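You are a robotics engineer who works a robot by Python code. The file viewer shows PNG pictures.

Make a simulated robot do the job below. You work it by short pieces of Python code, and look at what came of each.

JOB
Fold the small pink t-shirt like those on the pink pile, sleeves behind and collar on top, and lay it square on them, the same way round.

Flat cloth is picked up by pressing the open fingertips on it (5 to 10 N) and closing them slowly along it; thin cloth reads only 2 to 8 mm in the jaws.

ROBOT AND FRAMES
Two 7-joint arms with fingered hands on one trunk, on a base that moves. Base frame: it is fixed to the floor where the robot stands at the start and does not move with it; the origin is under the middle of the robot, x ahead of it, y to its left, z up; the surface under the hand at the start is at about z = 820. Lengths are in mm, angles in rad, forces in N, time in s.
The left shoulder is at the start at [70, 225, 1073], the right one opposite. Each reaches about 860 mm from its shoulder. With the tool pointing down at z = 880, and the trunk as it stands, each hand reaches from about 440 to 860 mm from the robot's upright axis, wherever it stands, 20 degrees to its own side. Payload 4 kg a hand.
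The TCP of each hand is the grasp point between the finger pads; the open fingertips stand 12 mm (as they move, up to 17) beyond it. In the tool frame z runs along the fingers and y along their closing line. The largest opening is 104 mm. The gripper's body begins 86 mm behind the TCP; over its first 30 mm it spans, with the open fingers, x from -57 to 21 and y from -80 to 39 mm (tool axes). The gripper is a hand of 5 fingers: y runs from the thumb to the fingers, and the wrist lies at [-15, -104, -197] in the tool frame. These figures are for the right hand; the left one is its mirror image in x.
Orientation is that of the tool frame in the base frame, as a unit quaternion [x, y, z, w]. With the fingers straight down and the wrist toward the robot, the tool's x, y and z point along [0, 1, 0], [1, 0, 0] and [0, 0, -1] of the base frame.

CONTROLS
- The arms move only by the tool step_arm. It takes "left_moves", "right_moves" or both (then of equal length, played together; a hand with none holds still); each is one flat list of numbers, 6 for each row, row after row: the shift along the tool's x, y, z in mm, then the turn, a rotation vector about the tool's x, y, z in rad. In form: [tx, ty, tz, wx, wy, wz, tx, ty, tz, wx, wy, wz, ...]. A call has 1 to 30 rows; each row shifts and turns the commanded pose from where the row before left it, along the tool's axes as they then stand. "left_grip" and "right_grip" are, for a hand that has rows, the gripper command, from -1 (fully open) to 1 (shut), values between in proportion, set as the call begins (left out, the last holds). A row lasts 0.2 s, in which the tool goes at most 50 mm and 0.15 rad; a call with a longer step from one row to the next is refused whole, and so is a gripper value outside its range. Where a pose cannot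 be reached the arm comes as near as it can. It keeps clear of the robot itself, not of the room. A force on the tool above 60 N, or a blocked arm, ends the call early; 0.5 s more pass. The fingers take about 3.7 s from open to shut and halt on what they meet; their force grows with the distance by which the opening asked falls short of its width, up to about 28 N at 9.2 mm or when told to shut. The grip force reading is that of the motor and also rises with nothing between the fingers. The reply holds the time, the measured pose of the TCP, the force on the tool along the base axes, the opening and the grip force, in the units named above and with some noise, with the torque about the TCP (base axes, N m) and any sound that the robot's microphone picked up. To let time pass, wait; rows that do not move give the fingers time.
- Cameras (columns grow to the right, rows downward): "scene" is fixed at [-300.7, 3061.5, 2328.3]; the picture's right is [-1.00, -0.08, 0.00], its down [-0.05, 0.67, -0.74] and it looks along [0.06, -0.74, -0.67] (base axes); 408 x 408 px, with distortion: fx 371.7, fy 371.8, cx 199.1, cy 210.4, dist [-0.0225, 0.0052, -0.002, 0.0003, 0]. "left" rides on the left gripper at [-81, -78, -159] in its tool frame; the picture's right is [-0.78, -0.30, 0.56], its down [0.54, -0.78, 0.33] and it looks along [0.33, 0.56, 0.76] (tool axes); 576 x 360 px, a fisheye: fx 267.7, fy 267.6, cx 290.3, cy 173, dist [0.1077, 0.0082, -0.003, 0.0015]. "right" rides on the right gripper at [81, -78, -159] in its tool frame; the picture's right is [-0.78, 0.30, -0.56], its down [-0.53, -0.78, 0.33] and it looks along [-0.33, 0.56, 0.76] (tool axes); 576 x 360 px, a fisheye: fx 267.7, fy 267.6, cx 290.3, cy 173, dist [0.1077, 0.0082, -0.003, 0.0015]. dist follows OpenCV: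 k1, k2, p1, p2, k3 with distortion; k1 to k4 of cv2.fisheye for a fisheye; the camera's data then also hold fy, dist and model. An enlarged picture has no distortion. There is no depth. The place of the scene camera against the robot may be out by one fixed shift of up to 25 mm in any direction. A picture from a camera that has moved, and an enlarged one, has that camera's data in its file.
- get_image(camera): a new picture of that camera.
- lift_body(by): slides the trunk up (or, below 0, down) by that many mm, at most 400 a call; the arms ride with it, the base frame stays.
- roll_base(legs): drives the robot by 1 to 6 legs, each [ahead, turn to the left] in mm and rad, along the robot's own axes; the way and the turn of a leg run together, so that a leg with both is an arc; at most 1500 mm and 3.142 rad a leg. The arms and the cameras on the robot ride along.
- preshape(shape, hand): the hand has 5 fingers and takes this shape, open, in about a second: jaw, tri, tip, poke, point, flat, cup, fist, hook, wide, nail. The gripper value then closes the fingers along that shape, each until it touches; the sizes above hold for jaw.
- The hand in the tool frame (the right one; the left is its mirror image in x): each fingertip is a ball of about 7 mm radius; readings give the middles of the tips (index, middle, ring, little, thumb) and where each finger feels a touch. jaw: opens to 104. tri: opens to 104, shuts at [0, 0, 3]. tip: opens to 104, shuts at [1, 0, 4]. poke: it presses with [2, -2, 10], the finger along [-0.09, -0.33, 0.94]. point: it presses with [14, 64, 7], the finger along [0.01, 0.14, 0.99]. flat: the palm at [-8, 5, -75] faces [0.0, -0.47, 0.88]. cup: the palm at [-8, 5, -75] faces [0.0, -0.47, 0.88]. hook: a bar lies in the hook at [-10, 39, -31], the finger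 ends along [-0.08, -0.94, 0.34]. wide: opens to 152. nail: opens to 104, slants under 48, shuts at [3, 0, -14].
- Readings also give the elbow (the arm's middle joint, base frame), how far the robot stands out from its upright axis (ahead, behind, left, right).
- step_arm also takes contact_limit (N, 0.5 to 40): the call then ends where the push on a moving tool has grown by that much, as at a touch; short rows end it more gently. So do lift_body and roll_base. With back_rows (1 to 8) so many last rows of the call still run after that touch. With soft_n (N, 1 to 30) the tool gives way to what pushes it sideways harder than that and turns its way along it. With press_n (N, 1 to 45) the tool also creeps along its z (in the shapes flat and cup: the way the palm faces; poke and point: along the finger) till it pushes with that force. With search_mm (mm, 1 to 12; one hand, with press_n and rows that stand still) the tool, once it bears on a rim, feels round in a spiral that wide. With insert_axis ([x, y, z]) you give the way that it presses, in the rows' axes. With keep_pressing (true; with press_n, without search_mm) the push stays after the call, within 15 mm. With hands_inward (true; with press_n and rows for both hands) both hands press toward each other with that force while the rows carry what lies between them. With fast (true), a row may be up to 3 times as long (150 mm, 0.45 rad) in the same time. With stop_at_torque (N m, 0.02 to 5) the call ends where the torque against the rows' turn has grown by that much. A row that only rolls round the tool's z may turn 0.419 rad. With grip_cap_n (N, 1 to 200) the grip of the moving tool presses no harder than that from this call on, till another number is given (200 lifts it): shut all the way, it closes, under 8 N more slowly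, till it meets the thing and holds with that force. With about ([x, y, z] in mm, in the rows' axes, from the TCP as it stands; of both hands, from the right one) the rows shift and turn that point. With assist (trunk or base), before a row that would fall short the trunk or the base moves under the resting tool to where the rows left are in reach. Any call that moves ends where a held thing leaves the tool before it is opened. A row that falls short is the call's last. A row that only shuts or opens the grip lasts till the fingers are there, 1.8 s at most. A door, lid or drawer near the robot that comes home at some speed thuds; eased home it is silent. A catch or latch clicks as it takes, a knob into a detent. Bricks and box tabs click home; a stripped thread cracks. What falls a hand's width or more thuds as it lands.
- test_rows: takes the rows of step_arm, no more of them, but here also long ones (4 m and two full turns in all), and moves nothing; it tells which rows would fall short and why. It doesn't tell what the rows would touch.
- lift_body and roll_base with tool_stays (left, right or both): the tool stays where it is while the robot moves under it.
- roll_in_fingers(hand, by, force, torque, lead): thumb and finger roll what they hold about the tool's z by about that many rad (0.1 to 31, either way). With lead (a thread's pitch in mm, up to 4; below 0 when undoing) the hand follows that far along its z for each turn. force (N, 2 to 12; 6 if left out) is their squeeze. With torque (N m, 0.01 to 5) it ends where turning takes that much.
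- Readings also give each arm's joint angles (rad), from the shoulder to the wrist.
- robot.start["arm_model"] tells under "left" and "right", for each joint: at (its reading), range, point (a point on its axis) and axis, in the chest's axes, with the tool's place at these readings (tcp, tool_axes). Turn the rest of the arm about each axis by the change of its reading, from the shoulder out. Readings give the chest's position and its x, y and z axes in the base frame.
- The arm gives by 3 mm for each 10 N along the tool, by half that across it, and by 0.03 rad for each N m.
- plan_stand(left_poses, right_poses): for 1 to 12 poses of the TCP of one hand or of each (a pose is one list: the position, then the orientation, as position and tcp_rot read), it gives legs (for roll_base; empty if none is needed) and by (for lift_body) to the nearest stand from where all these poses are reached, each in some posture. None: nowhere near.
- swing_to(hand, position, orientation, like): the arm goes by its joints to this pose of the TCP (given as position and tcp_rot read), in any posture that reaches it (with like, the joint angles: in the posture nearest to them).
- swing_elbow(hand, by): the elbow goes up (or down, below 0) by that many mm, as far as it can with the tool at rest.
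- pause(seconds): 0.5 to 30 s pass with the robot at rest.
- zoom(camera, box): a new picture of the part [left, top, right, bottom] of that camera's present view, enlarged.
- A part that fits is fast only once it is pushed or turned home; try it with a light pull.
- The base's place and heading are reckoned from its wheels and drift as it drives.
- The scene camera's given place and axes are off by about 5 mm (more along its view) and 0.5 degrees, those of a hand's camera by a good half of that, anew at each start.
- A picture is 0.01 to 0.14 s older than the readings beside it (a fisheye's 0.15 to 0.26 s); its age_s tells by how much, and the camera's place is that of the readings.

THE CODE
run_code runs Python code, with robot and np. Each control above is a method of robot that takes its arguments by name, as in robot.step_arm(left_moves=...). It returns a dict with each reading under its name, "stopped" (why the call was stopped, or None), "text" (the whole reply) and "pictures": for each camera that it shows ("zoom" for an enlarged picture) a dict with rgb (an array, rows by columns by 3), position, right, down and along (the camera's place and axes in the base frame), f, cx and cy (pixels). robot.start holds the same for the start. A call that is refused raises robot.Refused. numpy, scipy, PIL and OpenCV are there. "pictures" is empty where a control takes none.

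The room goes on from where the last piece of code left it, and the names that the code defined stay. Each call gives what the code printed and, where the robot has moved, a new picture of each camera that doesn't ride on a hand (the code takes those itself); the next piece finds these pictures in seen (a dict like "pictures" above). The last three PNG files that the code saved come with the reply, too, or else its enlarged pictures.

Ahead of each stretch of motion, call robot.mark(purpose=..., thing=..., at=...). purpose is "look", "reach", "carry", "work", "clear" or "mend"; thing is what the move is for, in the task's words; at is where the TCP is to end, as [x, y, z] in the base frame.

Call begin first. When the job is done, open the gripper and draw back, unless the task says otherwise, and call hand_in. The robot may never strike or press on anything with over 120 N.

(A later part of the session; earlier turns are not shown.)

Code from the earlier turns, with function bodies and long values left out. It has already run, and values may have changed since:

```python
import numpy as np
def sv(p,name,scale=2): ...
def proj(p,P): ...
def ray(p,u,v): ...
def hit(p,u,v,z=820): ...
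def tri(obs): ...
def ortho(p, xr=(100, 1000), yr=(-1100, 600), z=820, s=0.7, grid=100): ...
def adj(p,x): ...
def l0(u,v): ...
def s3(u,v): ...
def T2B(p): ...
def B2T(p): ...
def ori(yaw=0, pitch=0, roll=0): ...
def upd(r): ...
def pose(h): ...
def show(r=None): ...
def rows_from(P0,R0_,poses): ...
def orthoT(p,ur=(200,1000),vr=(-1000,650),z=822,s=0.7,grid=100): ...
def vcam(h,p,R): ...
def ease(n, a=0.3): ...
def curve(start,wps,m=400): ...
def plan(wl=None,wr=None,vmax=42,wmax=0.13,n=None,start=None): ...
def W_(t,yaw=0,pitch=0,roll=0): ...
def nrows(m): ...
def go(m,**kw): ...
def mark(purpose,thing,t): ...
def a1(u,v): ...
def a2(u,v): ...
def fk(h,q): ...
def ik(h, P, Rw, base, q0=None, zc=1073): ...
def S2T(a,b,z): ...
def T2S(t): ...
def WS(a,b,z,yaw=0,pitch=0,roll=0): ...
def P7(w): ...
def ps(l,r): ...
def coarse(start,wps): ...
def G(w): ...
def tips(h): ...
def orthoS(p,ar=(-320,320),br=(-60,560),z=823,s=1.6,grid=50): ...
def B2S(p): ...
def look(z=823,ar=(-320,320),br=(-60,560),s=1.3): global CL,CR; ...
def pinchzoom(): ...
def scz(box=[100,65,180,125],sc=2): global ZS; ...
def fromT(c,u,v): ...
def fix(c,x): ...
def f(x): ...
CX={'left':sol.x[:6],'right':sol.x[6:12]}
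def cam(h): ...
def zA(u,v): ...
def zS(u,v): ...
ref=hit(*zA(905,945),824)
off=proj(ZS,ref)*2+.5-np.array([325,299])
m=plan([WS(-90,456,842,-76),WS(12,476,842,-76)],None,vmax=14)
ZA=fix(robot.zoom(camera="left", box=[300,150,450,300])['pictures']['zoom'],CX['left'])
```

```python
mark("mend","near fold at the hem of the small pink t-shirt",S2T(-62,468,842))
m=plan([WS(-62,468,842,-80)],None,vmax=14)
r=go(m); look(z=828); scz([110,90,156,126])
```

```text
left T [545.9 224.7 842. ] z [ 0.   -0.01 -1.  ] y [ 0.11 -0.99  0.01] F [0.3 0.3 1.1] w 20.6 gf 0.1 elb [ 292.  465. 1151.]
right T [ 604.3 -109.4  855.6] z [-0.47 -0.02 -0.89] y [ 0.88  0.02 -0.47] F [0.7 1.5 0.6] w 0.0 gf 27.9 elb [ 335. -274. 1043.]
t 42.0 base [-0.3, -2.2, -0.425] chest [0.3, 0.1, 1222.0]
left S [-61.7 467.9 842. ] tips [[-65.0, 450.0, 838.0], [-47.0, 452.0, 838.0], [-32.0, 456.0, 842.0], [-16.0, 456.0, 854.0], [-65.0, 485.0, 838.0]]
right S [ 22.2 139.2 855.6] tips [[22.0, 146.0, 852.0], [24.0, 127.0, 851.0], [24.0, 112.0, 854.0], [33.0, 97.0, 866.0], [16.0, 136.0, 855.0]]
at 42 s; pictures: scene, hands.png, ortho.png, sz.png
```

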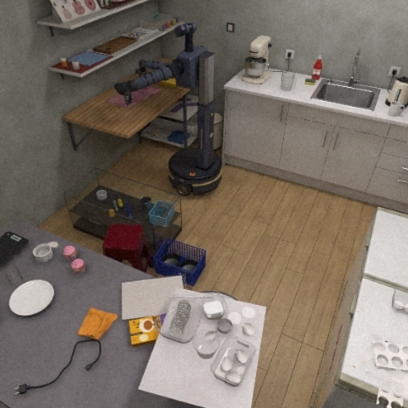

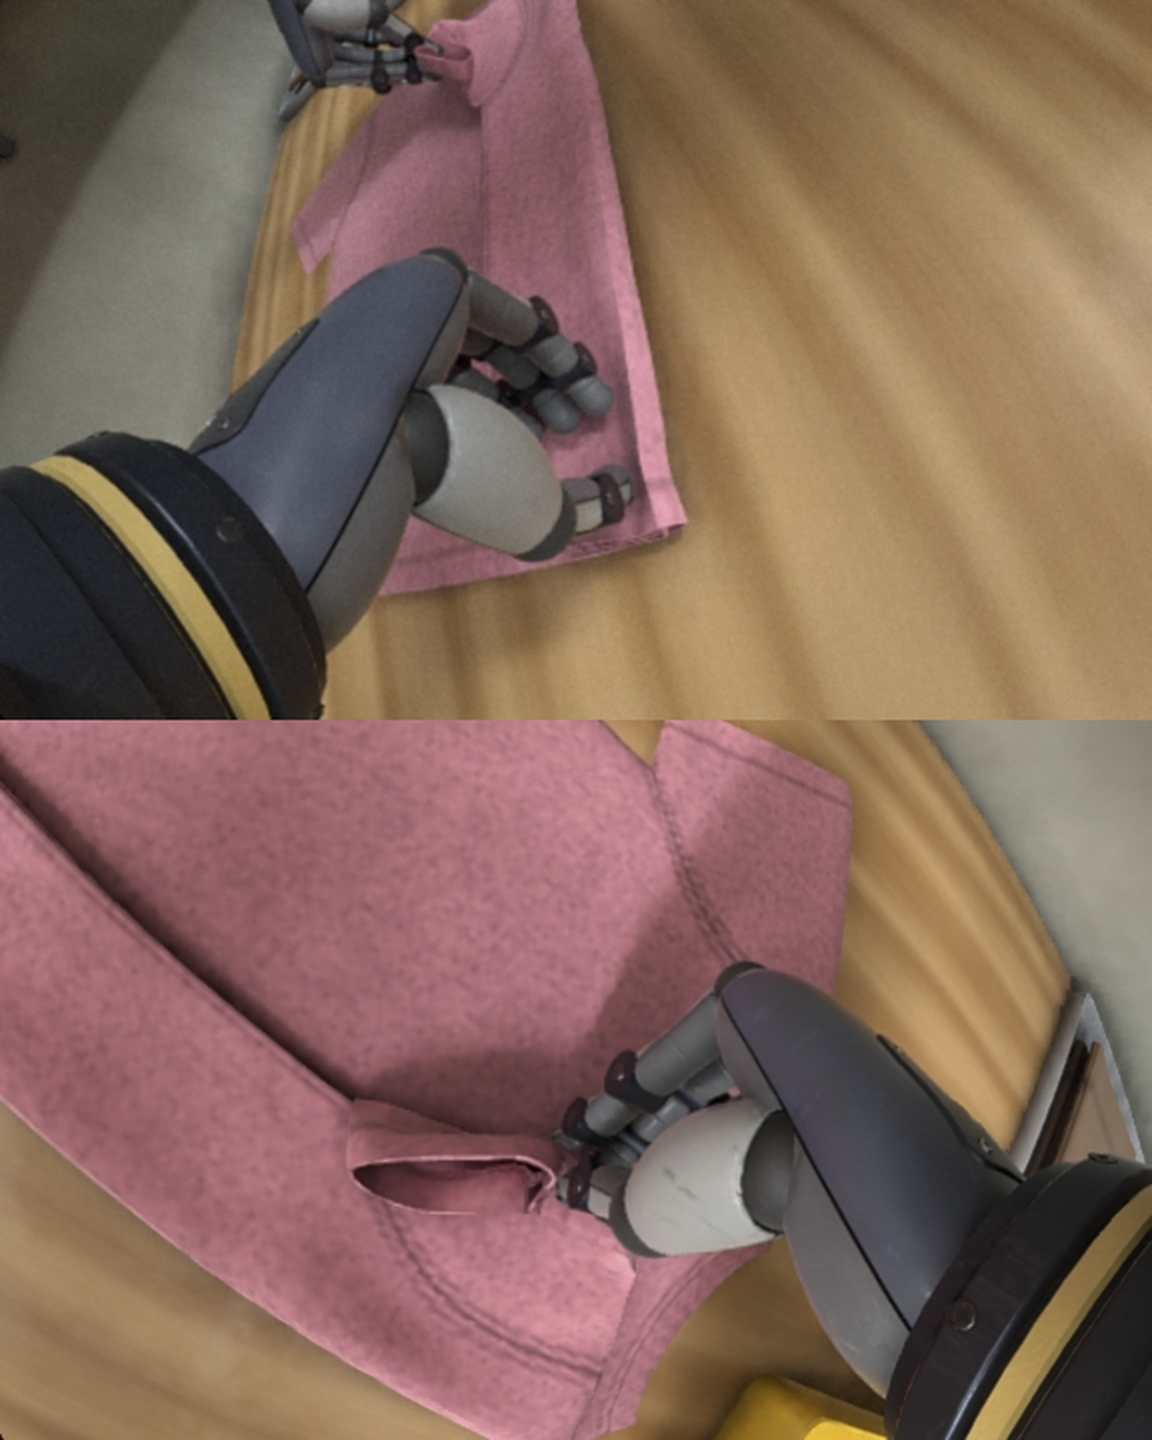

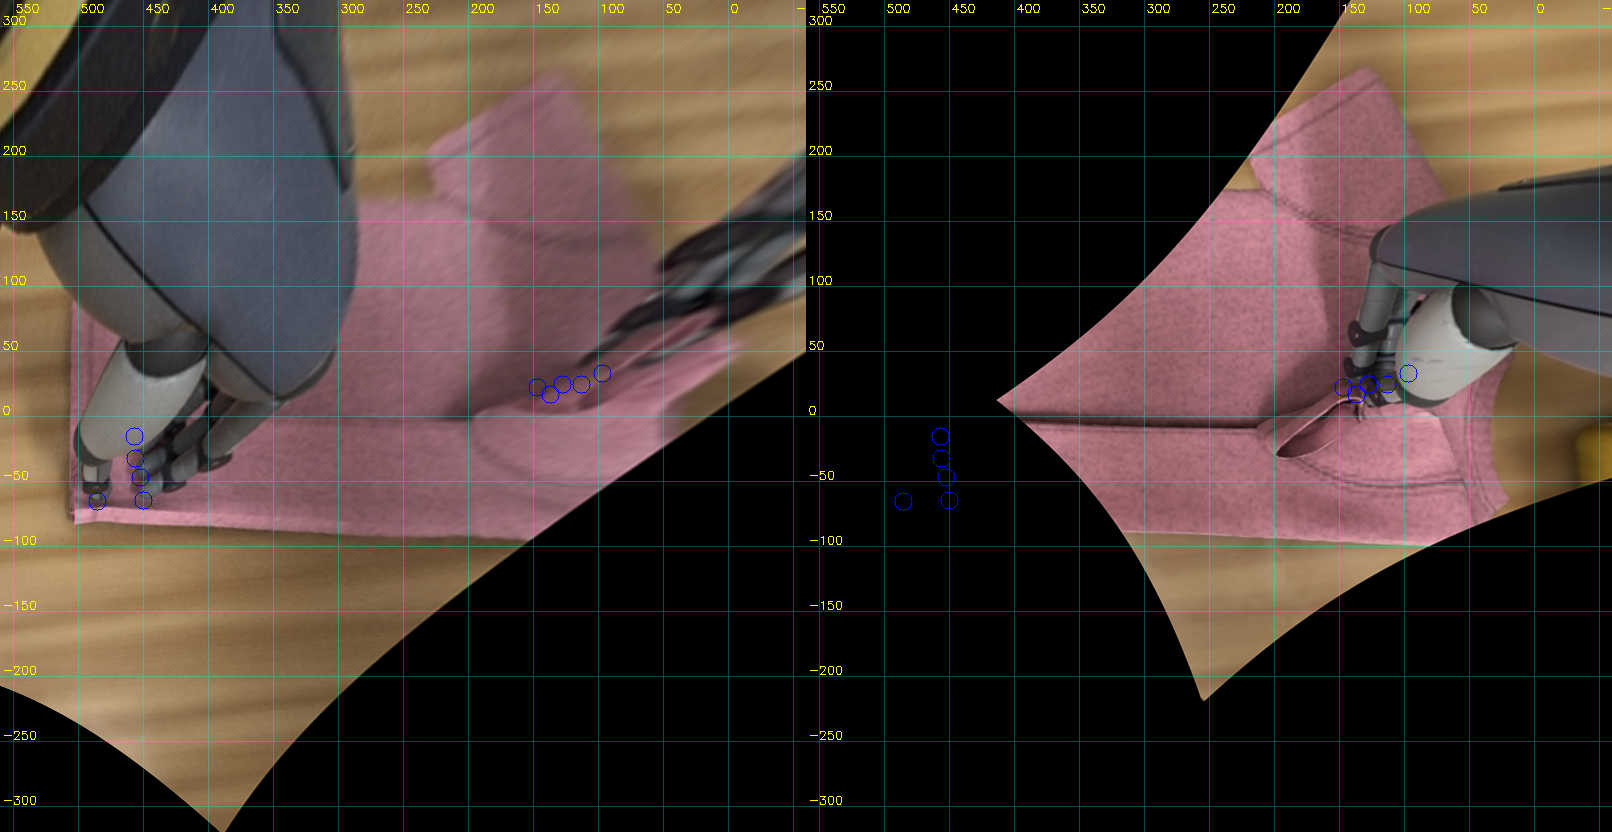

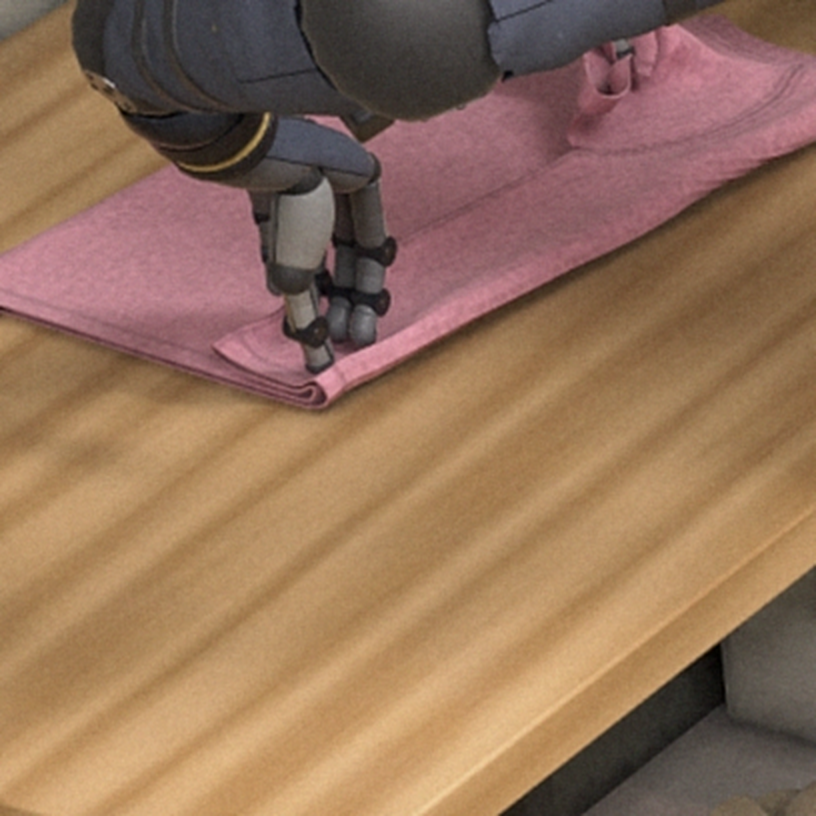

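```python
m=plan([WS(-84,467,841.5,-80)],None,vmax=8)
r=go(m); look(z=828); scz([110,90,156,126])
```

```text
left T [523.9 226.  841.1] z [-0.    0.01 -1.  ] y [ 0.09 -1.   -0.01] F [0.9 0.  0.2] w 20.6 gf 0.1 elb [ 280.  475. 1154.]
right T [ 604.3 -109.6  855.5] z [-0.47 -0.02 -0.89] y [ 0.88  0.02 -0.47] F [0.7 1.5 0.5] w 0.0 gf 28.2 elb [ 335. -274. 1042.]
t 43.1 base [-0.3, -2.2, -0.425] chest [0.3, -0.1, 1222.0]
left S [-83.7 467.5 841.1] tips [[-87.0, 449.0, 837.0], [-70.0, 451.0, 837.0], [-55.0, 455.0, 841.0], [-38.0, 455.0, 853.0], [-87.0, 485.0, 838.0]]
right S [ 22.2 139.  855.5] tips [[22.0, 146.0, 852.0], [24.0, 127.0, 851.0], [24.0, 112.0, 854.0], [33.0, 97.0, 866.0], [16.0, 136.0, 855.0]]
at 43 s; pictures: scene, hands.png, ortho.png, sz.png
```

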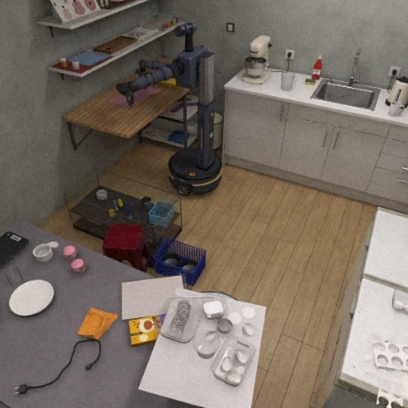

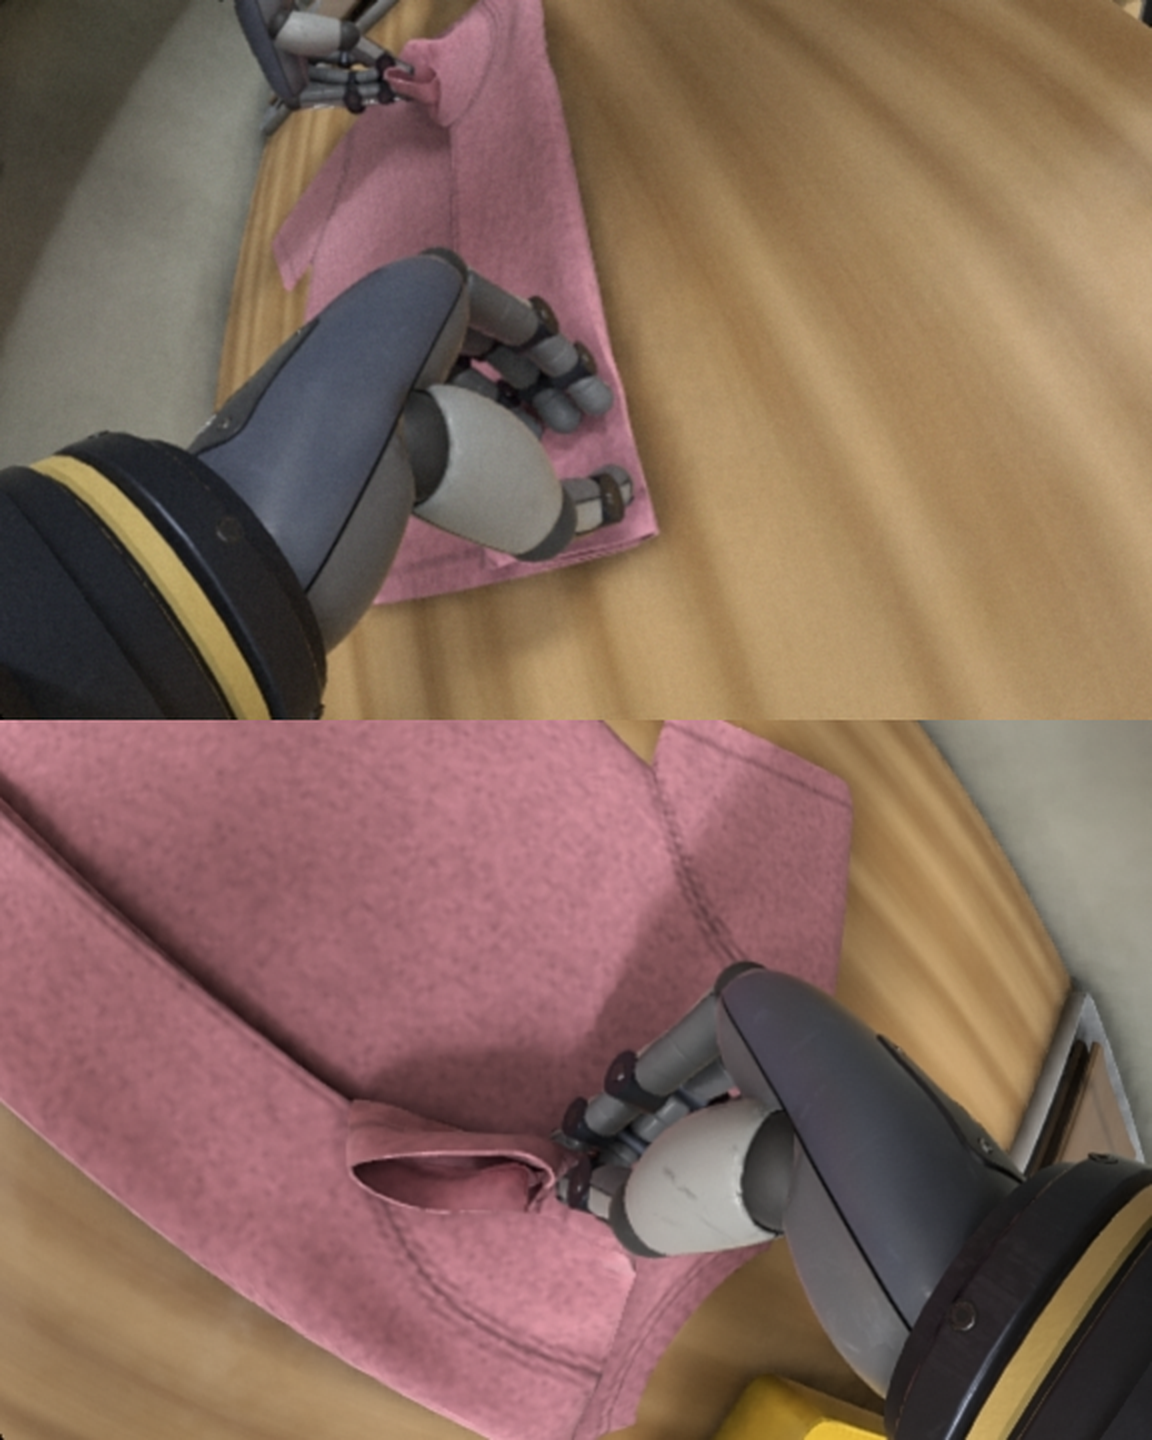

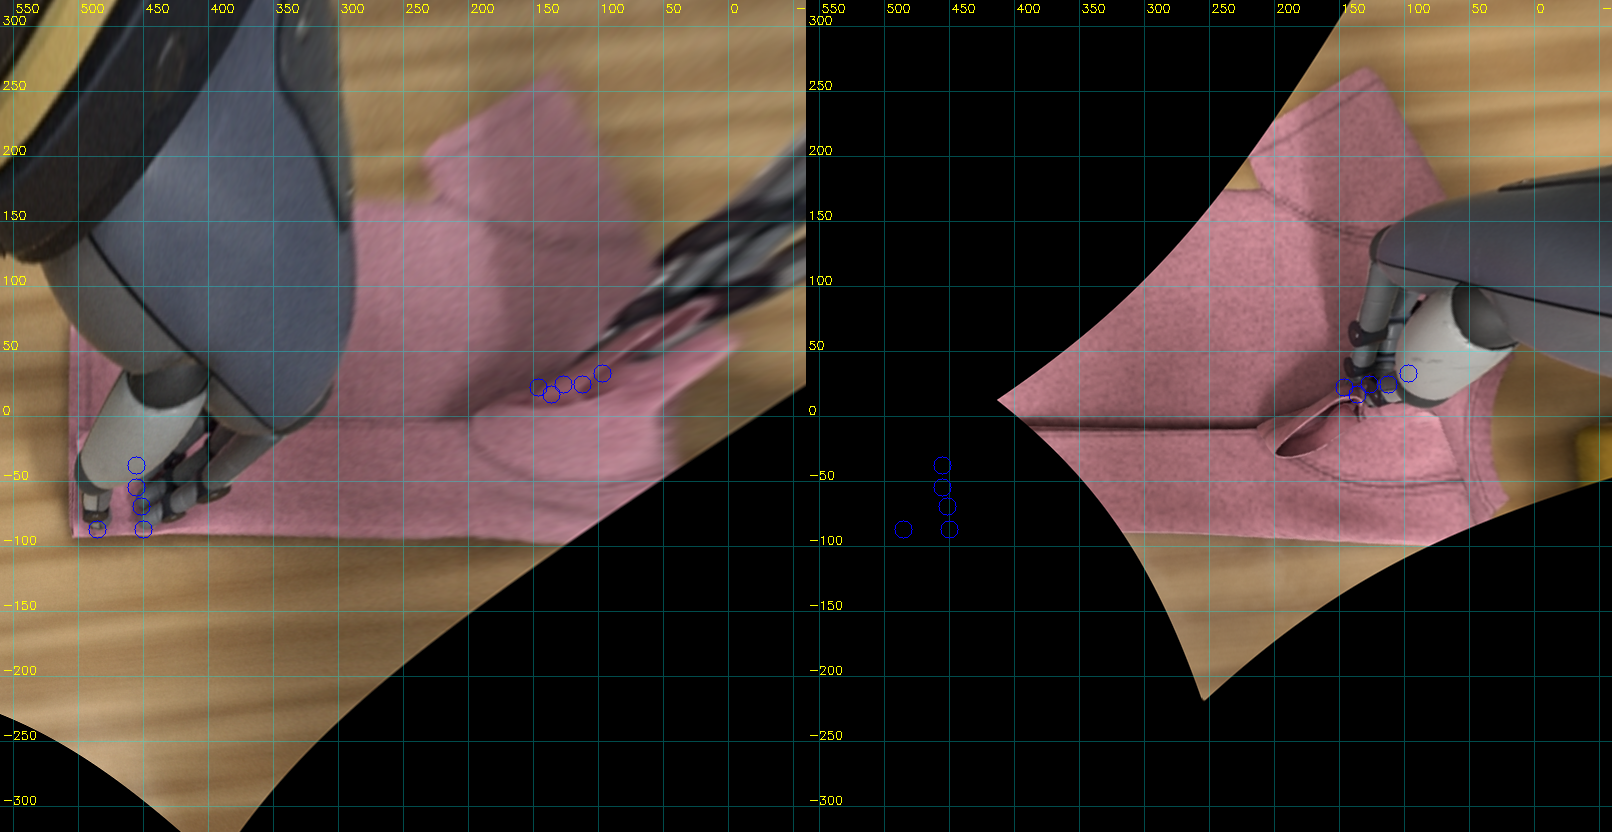

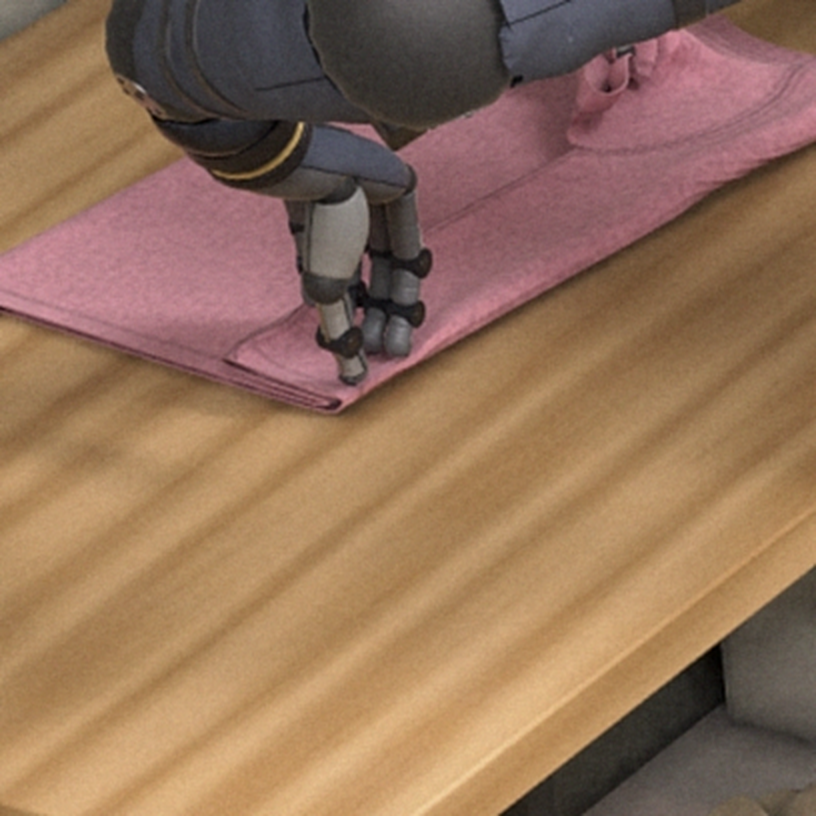

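```python
mark("clear","near sleeve",S2T(14,142,858))
m=plan([WS(-82,467,865,-78),WS(-40,467,900,-55)],[WS(14,142,858,4,-4)],vmax=22)
r=go(m,left_grip=G(42),right_grip=G(42)); look(z=830)
ZA=fix(robot.zoom(camera="right", box=[150,130,350,330])['pictures']['zoom'],CX['right']); sv(ZA,'za.png',2)
```

```text
left T [567.2 222.6 900.8] z [-0. -0. -1.] y [ 0.51 -0.86  0.  ] F [-2.1 -0.5  1.6] w 41.6 gf 0.0 elb [ 278.  483. 1186.]
right T [ 596.4 -106.3  858.2] z [-0.08 -0.   -1.  ] y [ 1.   -0.01 -0.08] F [ 0.5  0.2 -0.9] w 41.6 gf 0.0 elb [ 281. -324.  996.]
t 44.6 base [-0.2, -2.2, -0.425] chest [0.5, 0.1, 1223.7]
left S [-40.2 467.4 900.8] tips [[-30.0, 441.0, 897.0], [-15.0, 451.0, 897.0], [-1.0, 459.0, 901.0], [12.0, 467.0, 912.0], [-57.0, 491.0, 898.0]]
right S [ 14.1 141.7 858.2] tips [[41.0, 148.0, 852.0], [42.0, 132.0, 852.0], [45.0, 116.0, 857.0], [49.0, 102.0, 869.0], [-15.0, 139.0, 857.0]]
at 45 s; pictures: scene, hands.png, ortho.png, za.png
```

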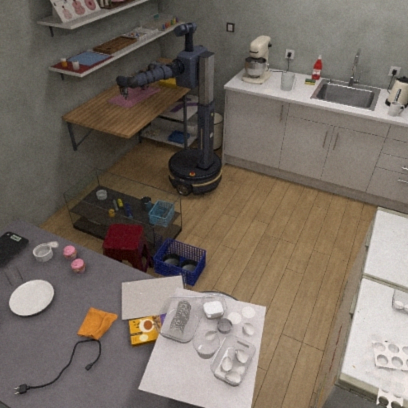

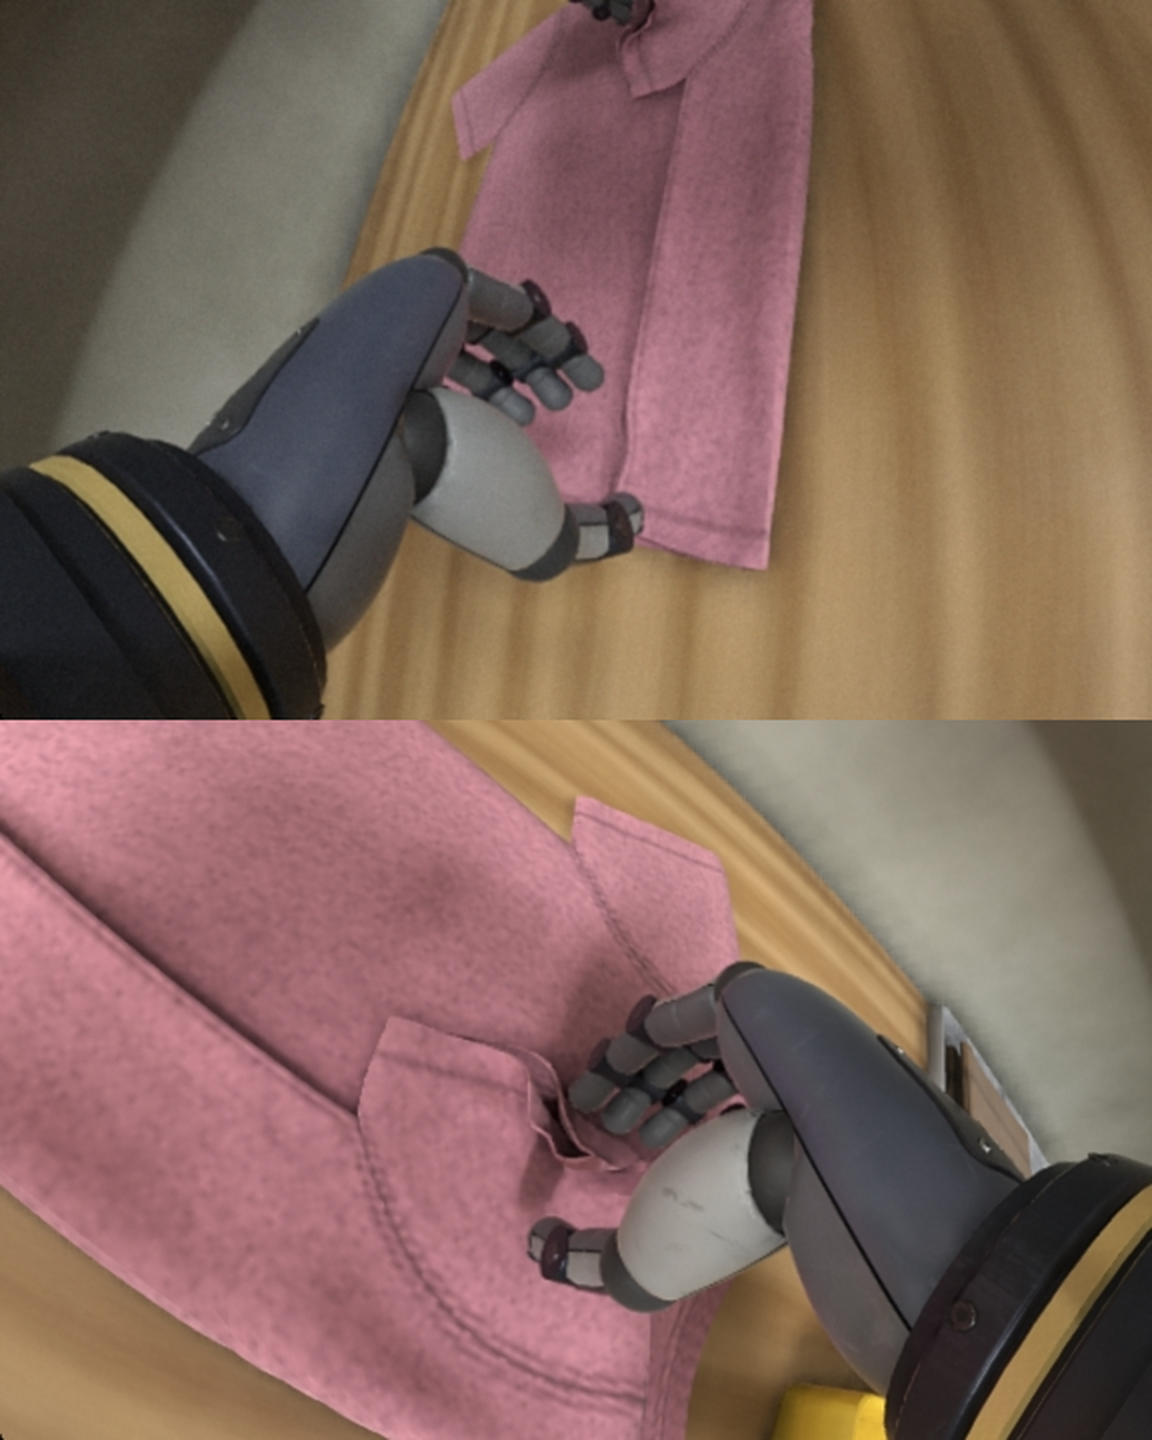

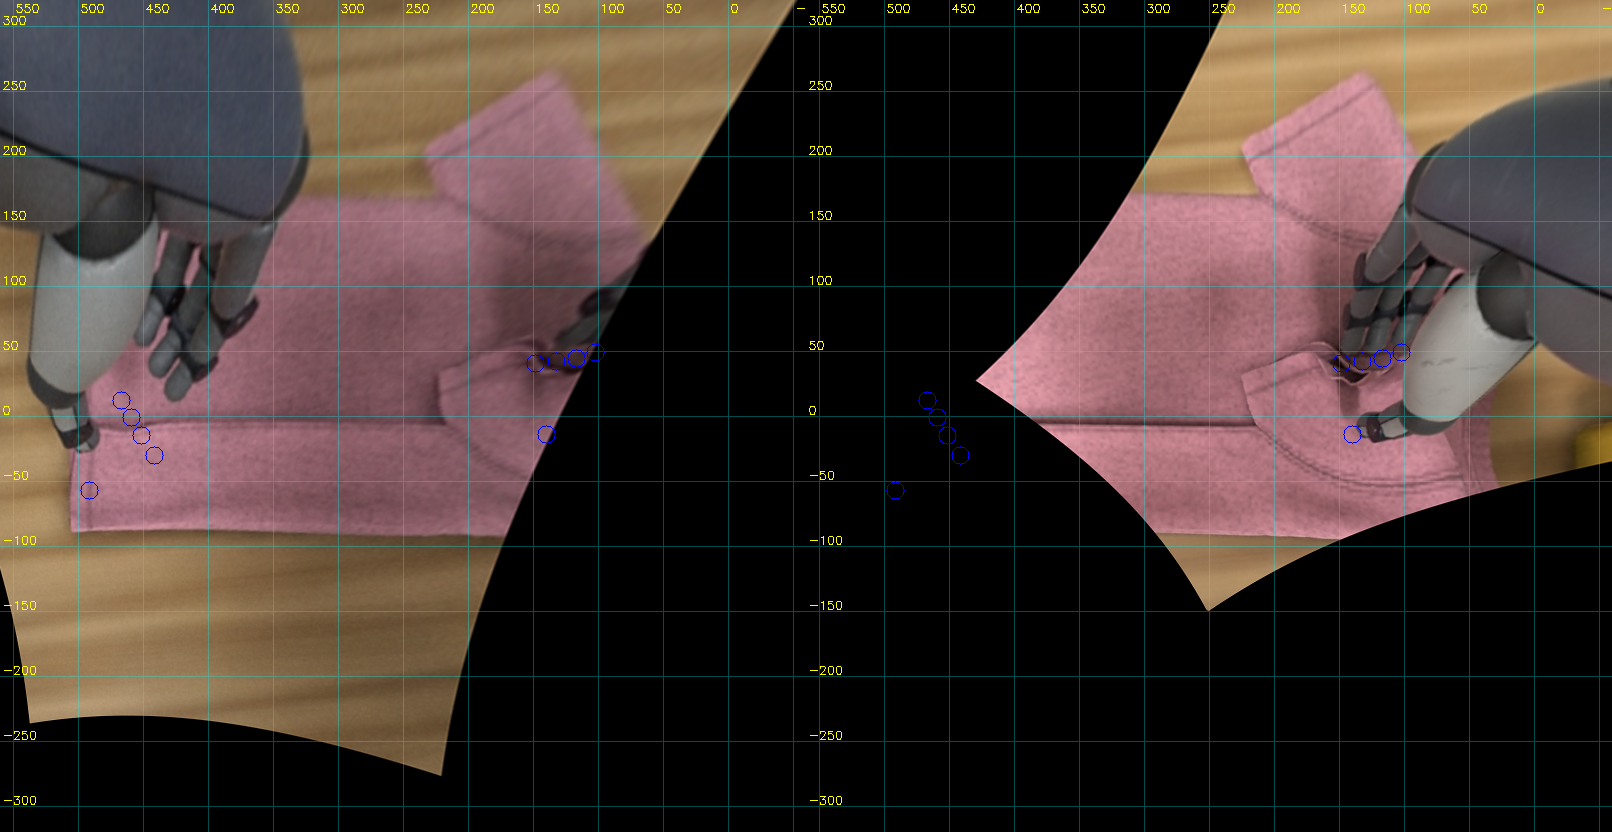

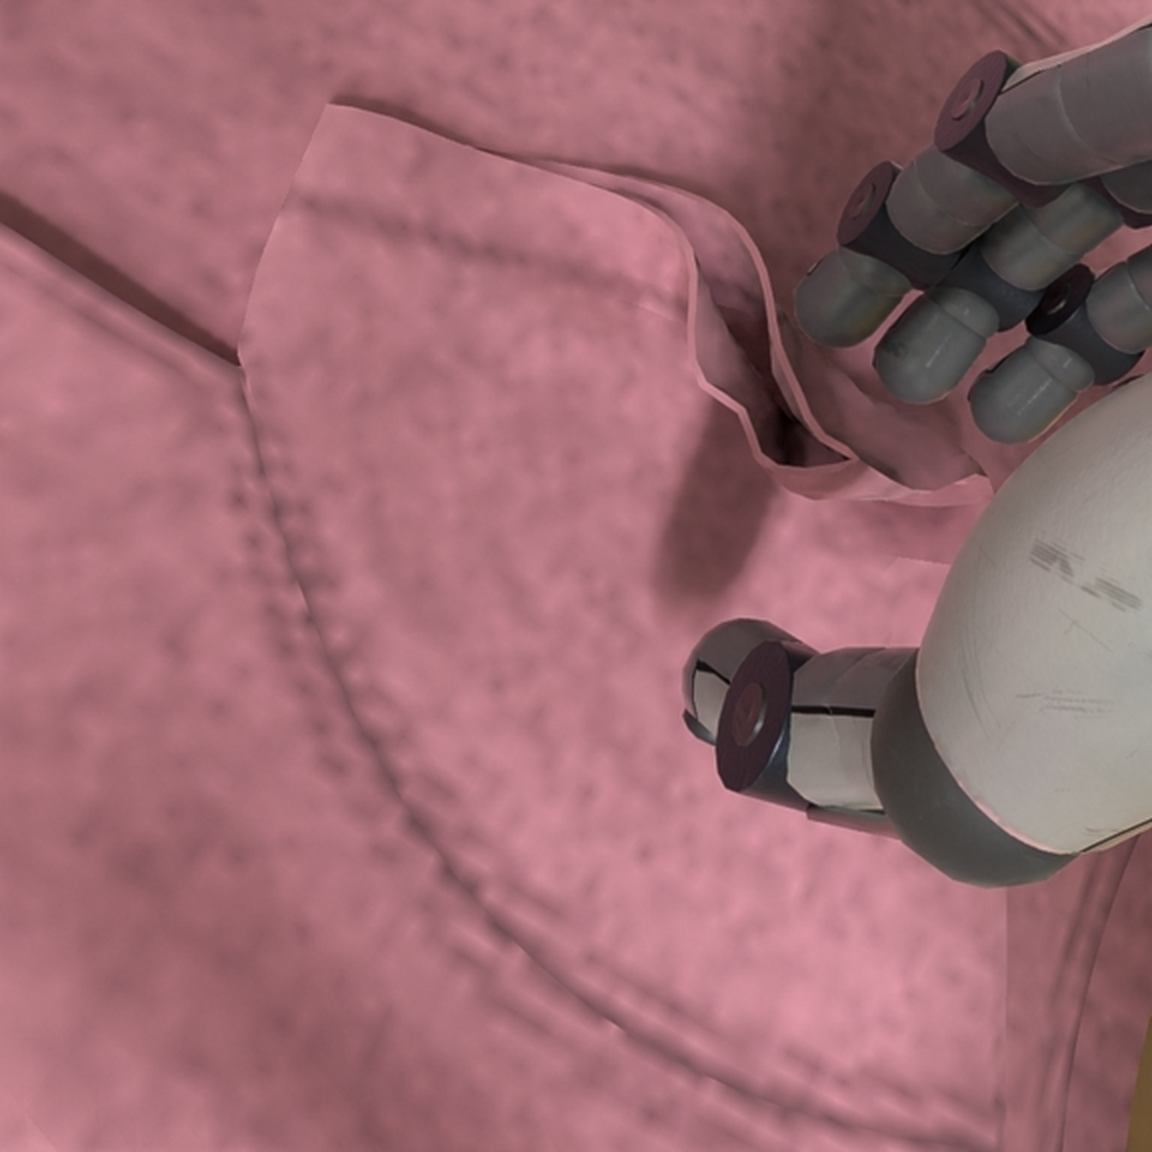

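```python
mark("work","smooth the near sleeve",S2T(140,128,880))
m=plan([WS(10,474,900,-20),WS(50,476,880,10)],[WS(40,135,851,0,8),WS(112,130,851,-4,8),WS(140,128,878,-13,0)],vmax=20)
print(nrows(m),robot.test_rows(**m)['text'].split('\n')[0])
r=go(m,left_grip=G(34),right_grip=G(38))
mark("reach","far sleeve and far hem corner of the small pink t-shirt",S2T(241,132,878))
r=upd(robot.roll_base(legs=[[100,0]])); show(r)
look(z=823); scz([100,70,176,126])
```

```text
18 every row is in reach
left T [657.9 224.3 879.1] z [ 0.   -0.01 -1.  ] y [0.99 0.1  0.  ] F [-2.4  0.8  1.8] w 34.3 gf 0.1 elb [ 334.  427. 1177.]
right T [ 720.7 -129.4  878.4] z [ 0.  0. -1.] y [ 0.96 -0.3   0.  ] F [-0.   1.7 -0.7] w 38.1 gf 0.1 elb [ 341. -256. 1048.]
t 48.8 base [-0.3, -2.2, -0.425] chest [0.4, 0.1, 1222.2]
left T [761.2 220.2 879.7] z [ 0. -0. -1.] y [1.  0.1 0. ] F [-0.8  0.9  0.1] w 34.3 gf 0.0 elb [ 438.  423. 1178.]
right T [ 823.7 -133.2  878.7] z [ 0.  0. -1.] y [ 0.96 -0.3   0.  ] F [0.7 0.6 0.8] w 38.1 gf 0.0 elb [ 444. -260. 1048.]
t 50.5 base [98.0, -41.7, -0.426] chest [93.9, -42.6, 1222.2]
left S [153.3 479.9 879.7] tips [[179.0, 478.0, 877.0], [175.0, 494.0, 876.0], [174.0, 511.0, 880.0], [173.0, 526.0, 891.0], [129.0, 476.0, 877.0]]
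right S [242.8 132.3 878.7] tips [[270.0, 133.0, 875.0], [265.0, 116.0, 875.0], [262.0, 101.0, 879.0], [262.0, 85.0, 890.0], [218.0, 138.0, 876.0]]
at 51 s; pictures: scene, hands.png, ortho.png, sz.png
```

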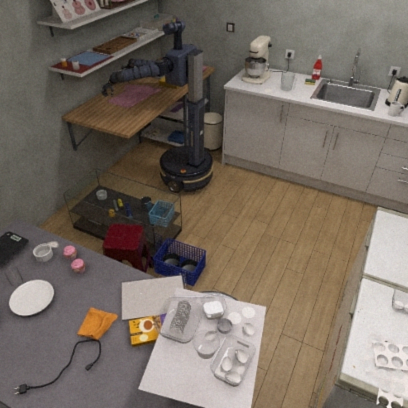

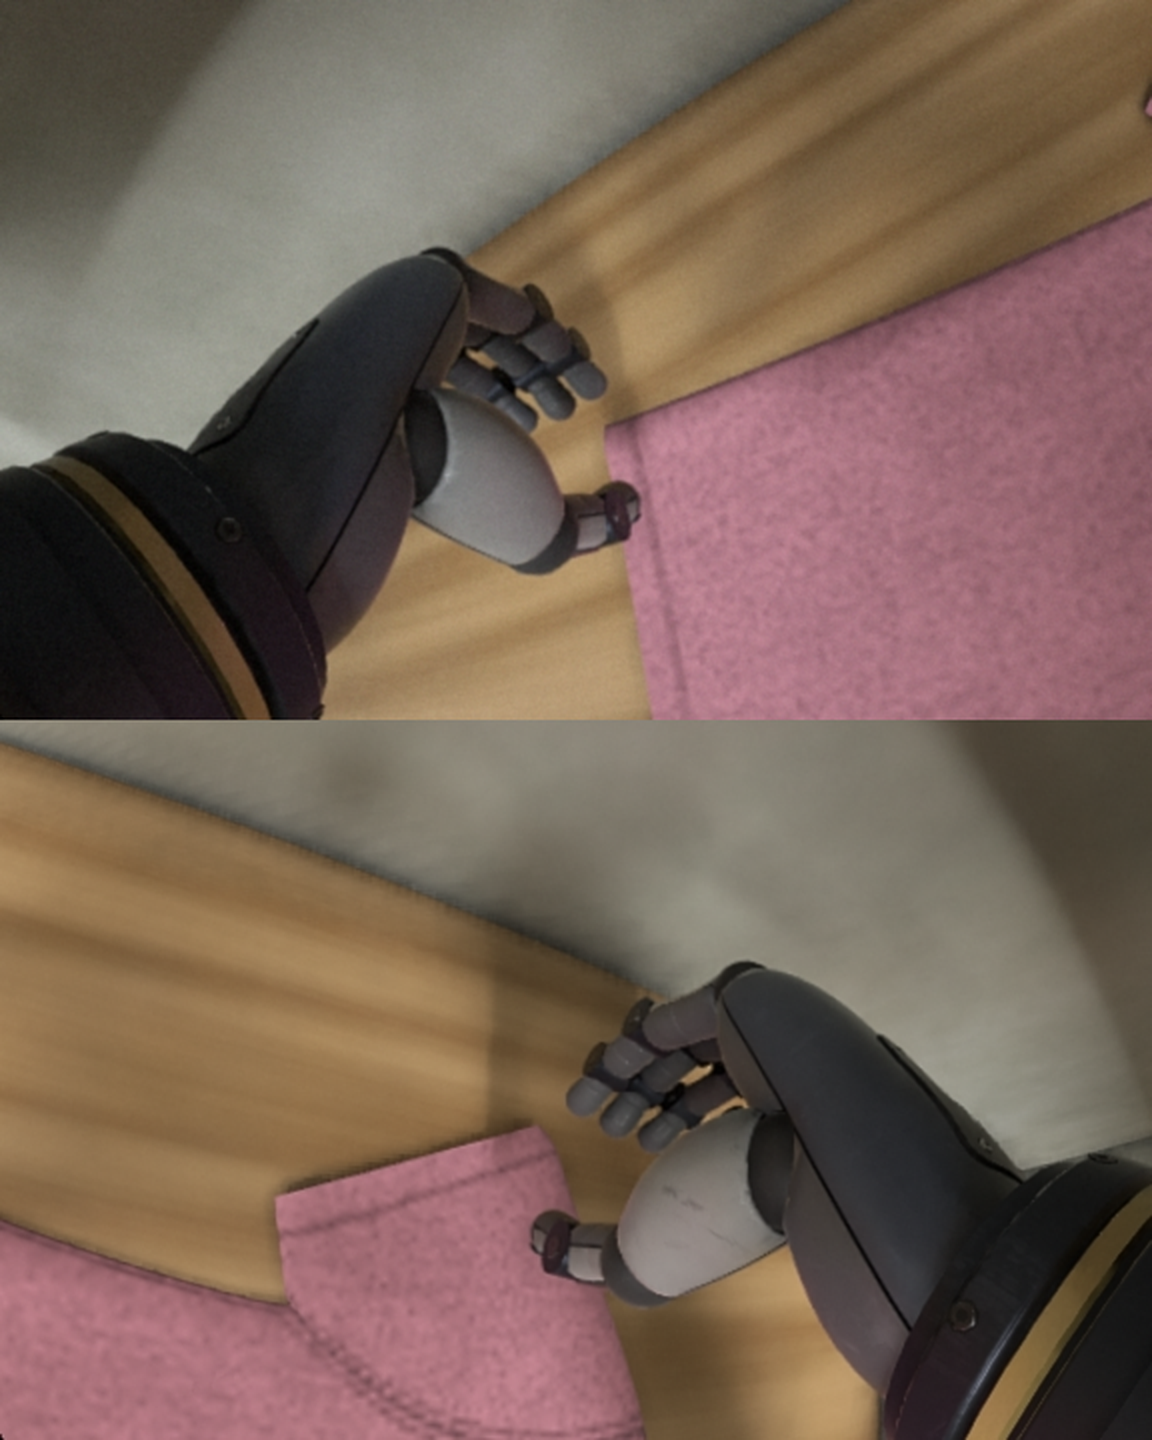

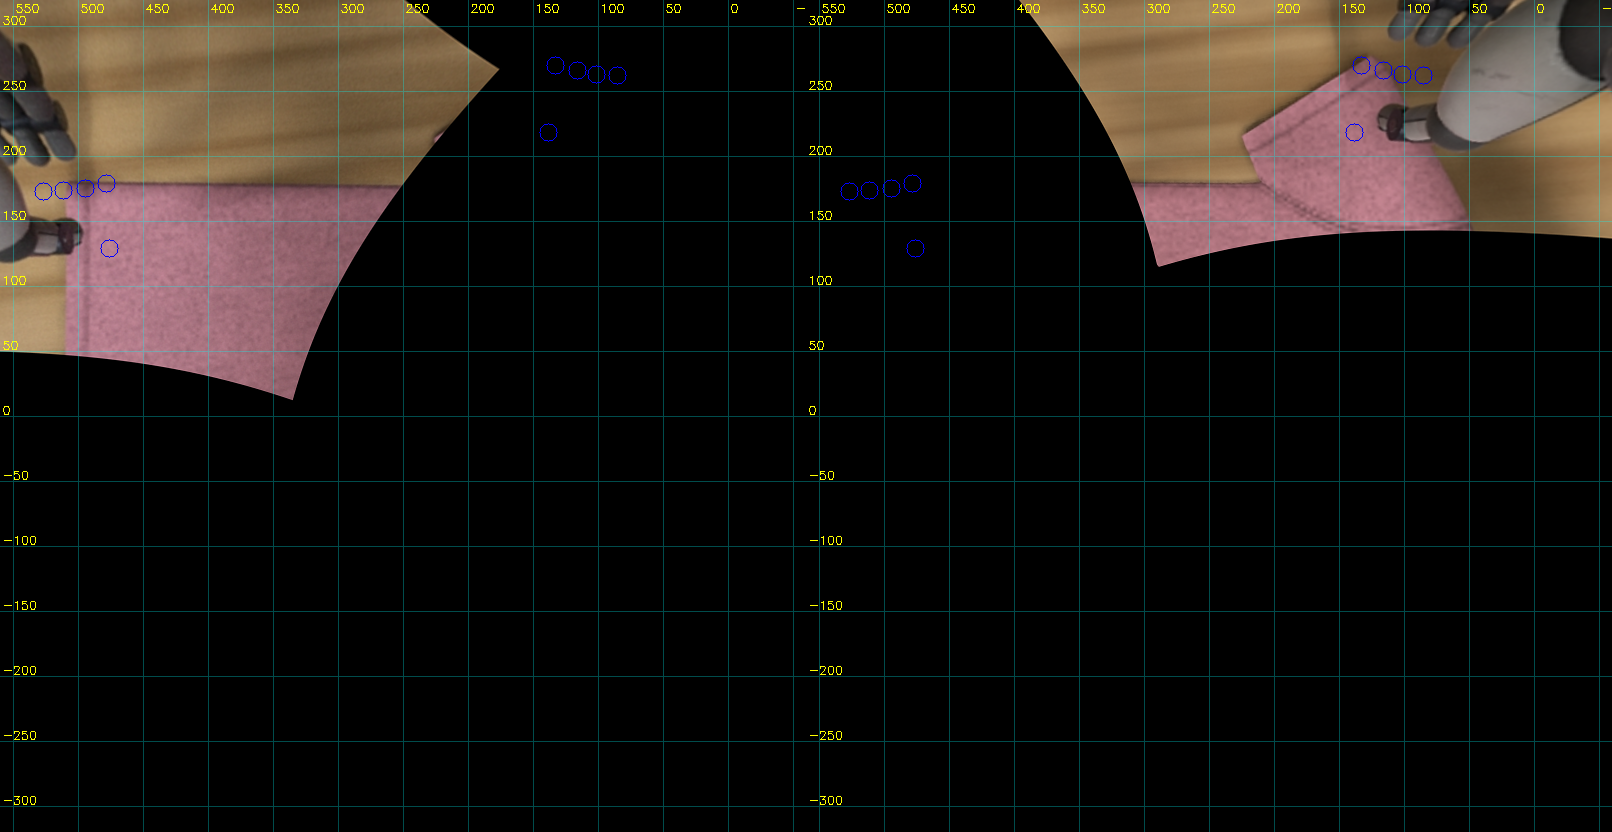

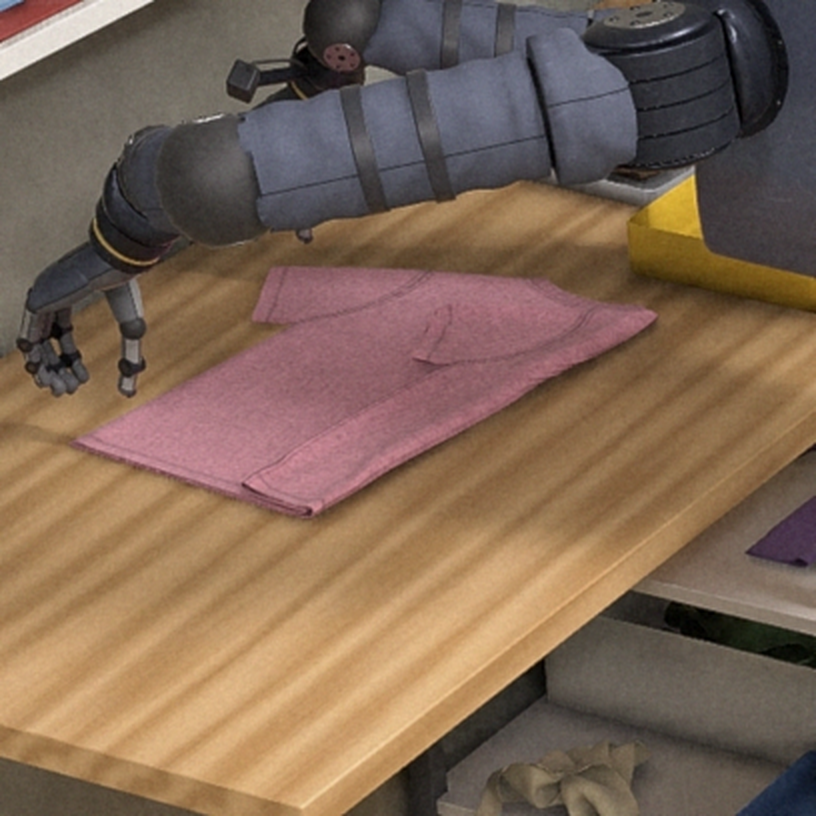

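```python
def press(hands=('left','right'),n=7,rows=5,need=5):
    for i in range(3):
        r=upd(robot.step_arm(**{h+'_moves':[0]*6*rows for h in hands},press_n=n))
        F=[r[h+'_wrist_force'][2] for h in hands]; print('press',F,[r[h+'_position'][2] for h in hands])
        if min(F)>=need: return True
        rows=3
    return False
m=plan([WS(150,486,836,3)],[WS(236,136,836,-13)],vmax=14)
r=go(m)
if press():
    mark("work","pinch far sleeve and far hem corner",S2T(218,140,834))
    r=upd(robot.step_arm(left_moves=[0,-2.8,0,0,0,0]*6+[0]*6*4,right_moves=[0,-2.7,0,0,0,0]*7+[0]*6*3,press_n=7,left_grip=1,right_grip=1)); show(r)
    look(); pinchzoom()
```

```text
left T [758.7 226.9 835.6] z [-0. -0. -1.] y [ 1.   -0.02 -0.  ] F [-0.7 -0.4  1.1] w 34.3 gf 0.1 elb [ 433.  423. 1159.]
right T [ 817.3 -129.1  835.3] z [-0.  0. -1.] y [ 0.96 -0.3  -0.  ] F [-0.4  0.1 -1.1] w 38.1 gf 0.0 elb [ 436. -253. 1034.]
t 51.9 base [97.9, -41.7, -0.426] chest [94.7, -43.0, 1222.2]
press [6.5, 6.5] [832.9, 834.2]
STOPPED: stopped in row 10 (left hand): the held thing left the tool; the commanded pose is now the measured one
left T [742.2 225.9 833.4] z [ 0.01 -0.   -1.  ] y [ 1.   -0.03  0.01] F [-2.4  1.8  7.1] w 0.0 gf 8.8 elb [ 425.  433. 1155.]
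right T [ 799.6 -123.   835.1] z [-0.  0. -1.] y [ 0.96 -0.3  -0.  ] F [-0.8  0.7  1.5] w 0.0 gf 27.8 elb [ 426. -259. 1022.]
t 56.2 base [97.9, -41.6, -0.426] chest [93.0, -42.5, 1222.2]
left S [133.9 484.1 833.4] tips [[140.0, 477.0, 827.0], [136.0, 496.0, 829.0], [133.0, 511.0, 833.0], [133.0, 525.0, 845.0], [142.0, 486.0, 834.0]]
right S [217.9 140.6 835.1] tips [[224.0, 145.0, 830.0], [218.0, 129.0, 831.0], [212.0, 115.0, 835.0], [210.0, 99.0, 847.0], [212.0, 141.0, 831.0]]
at 58 s; pictures: scene, hands.png, ortho.png, pz.png
```

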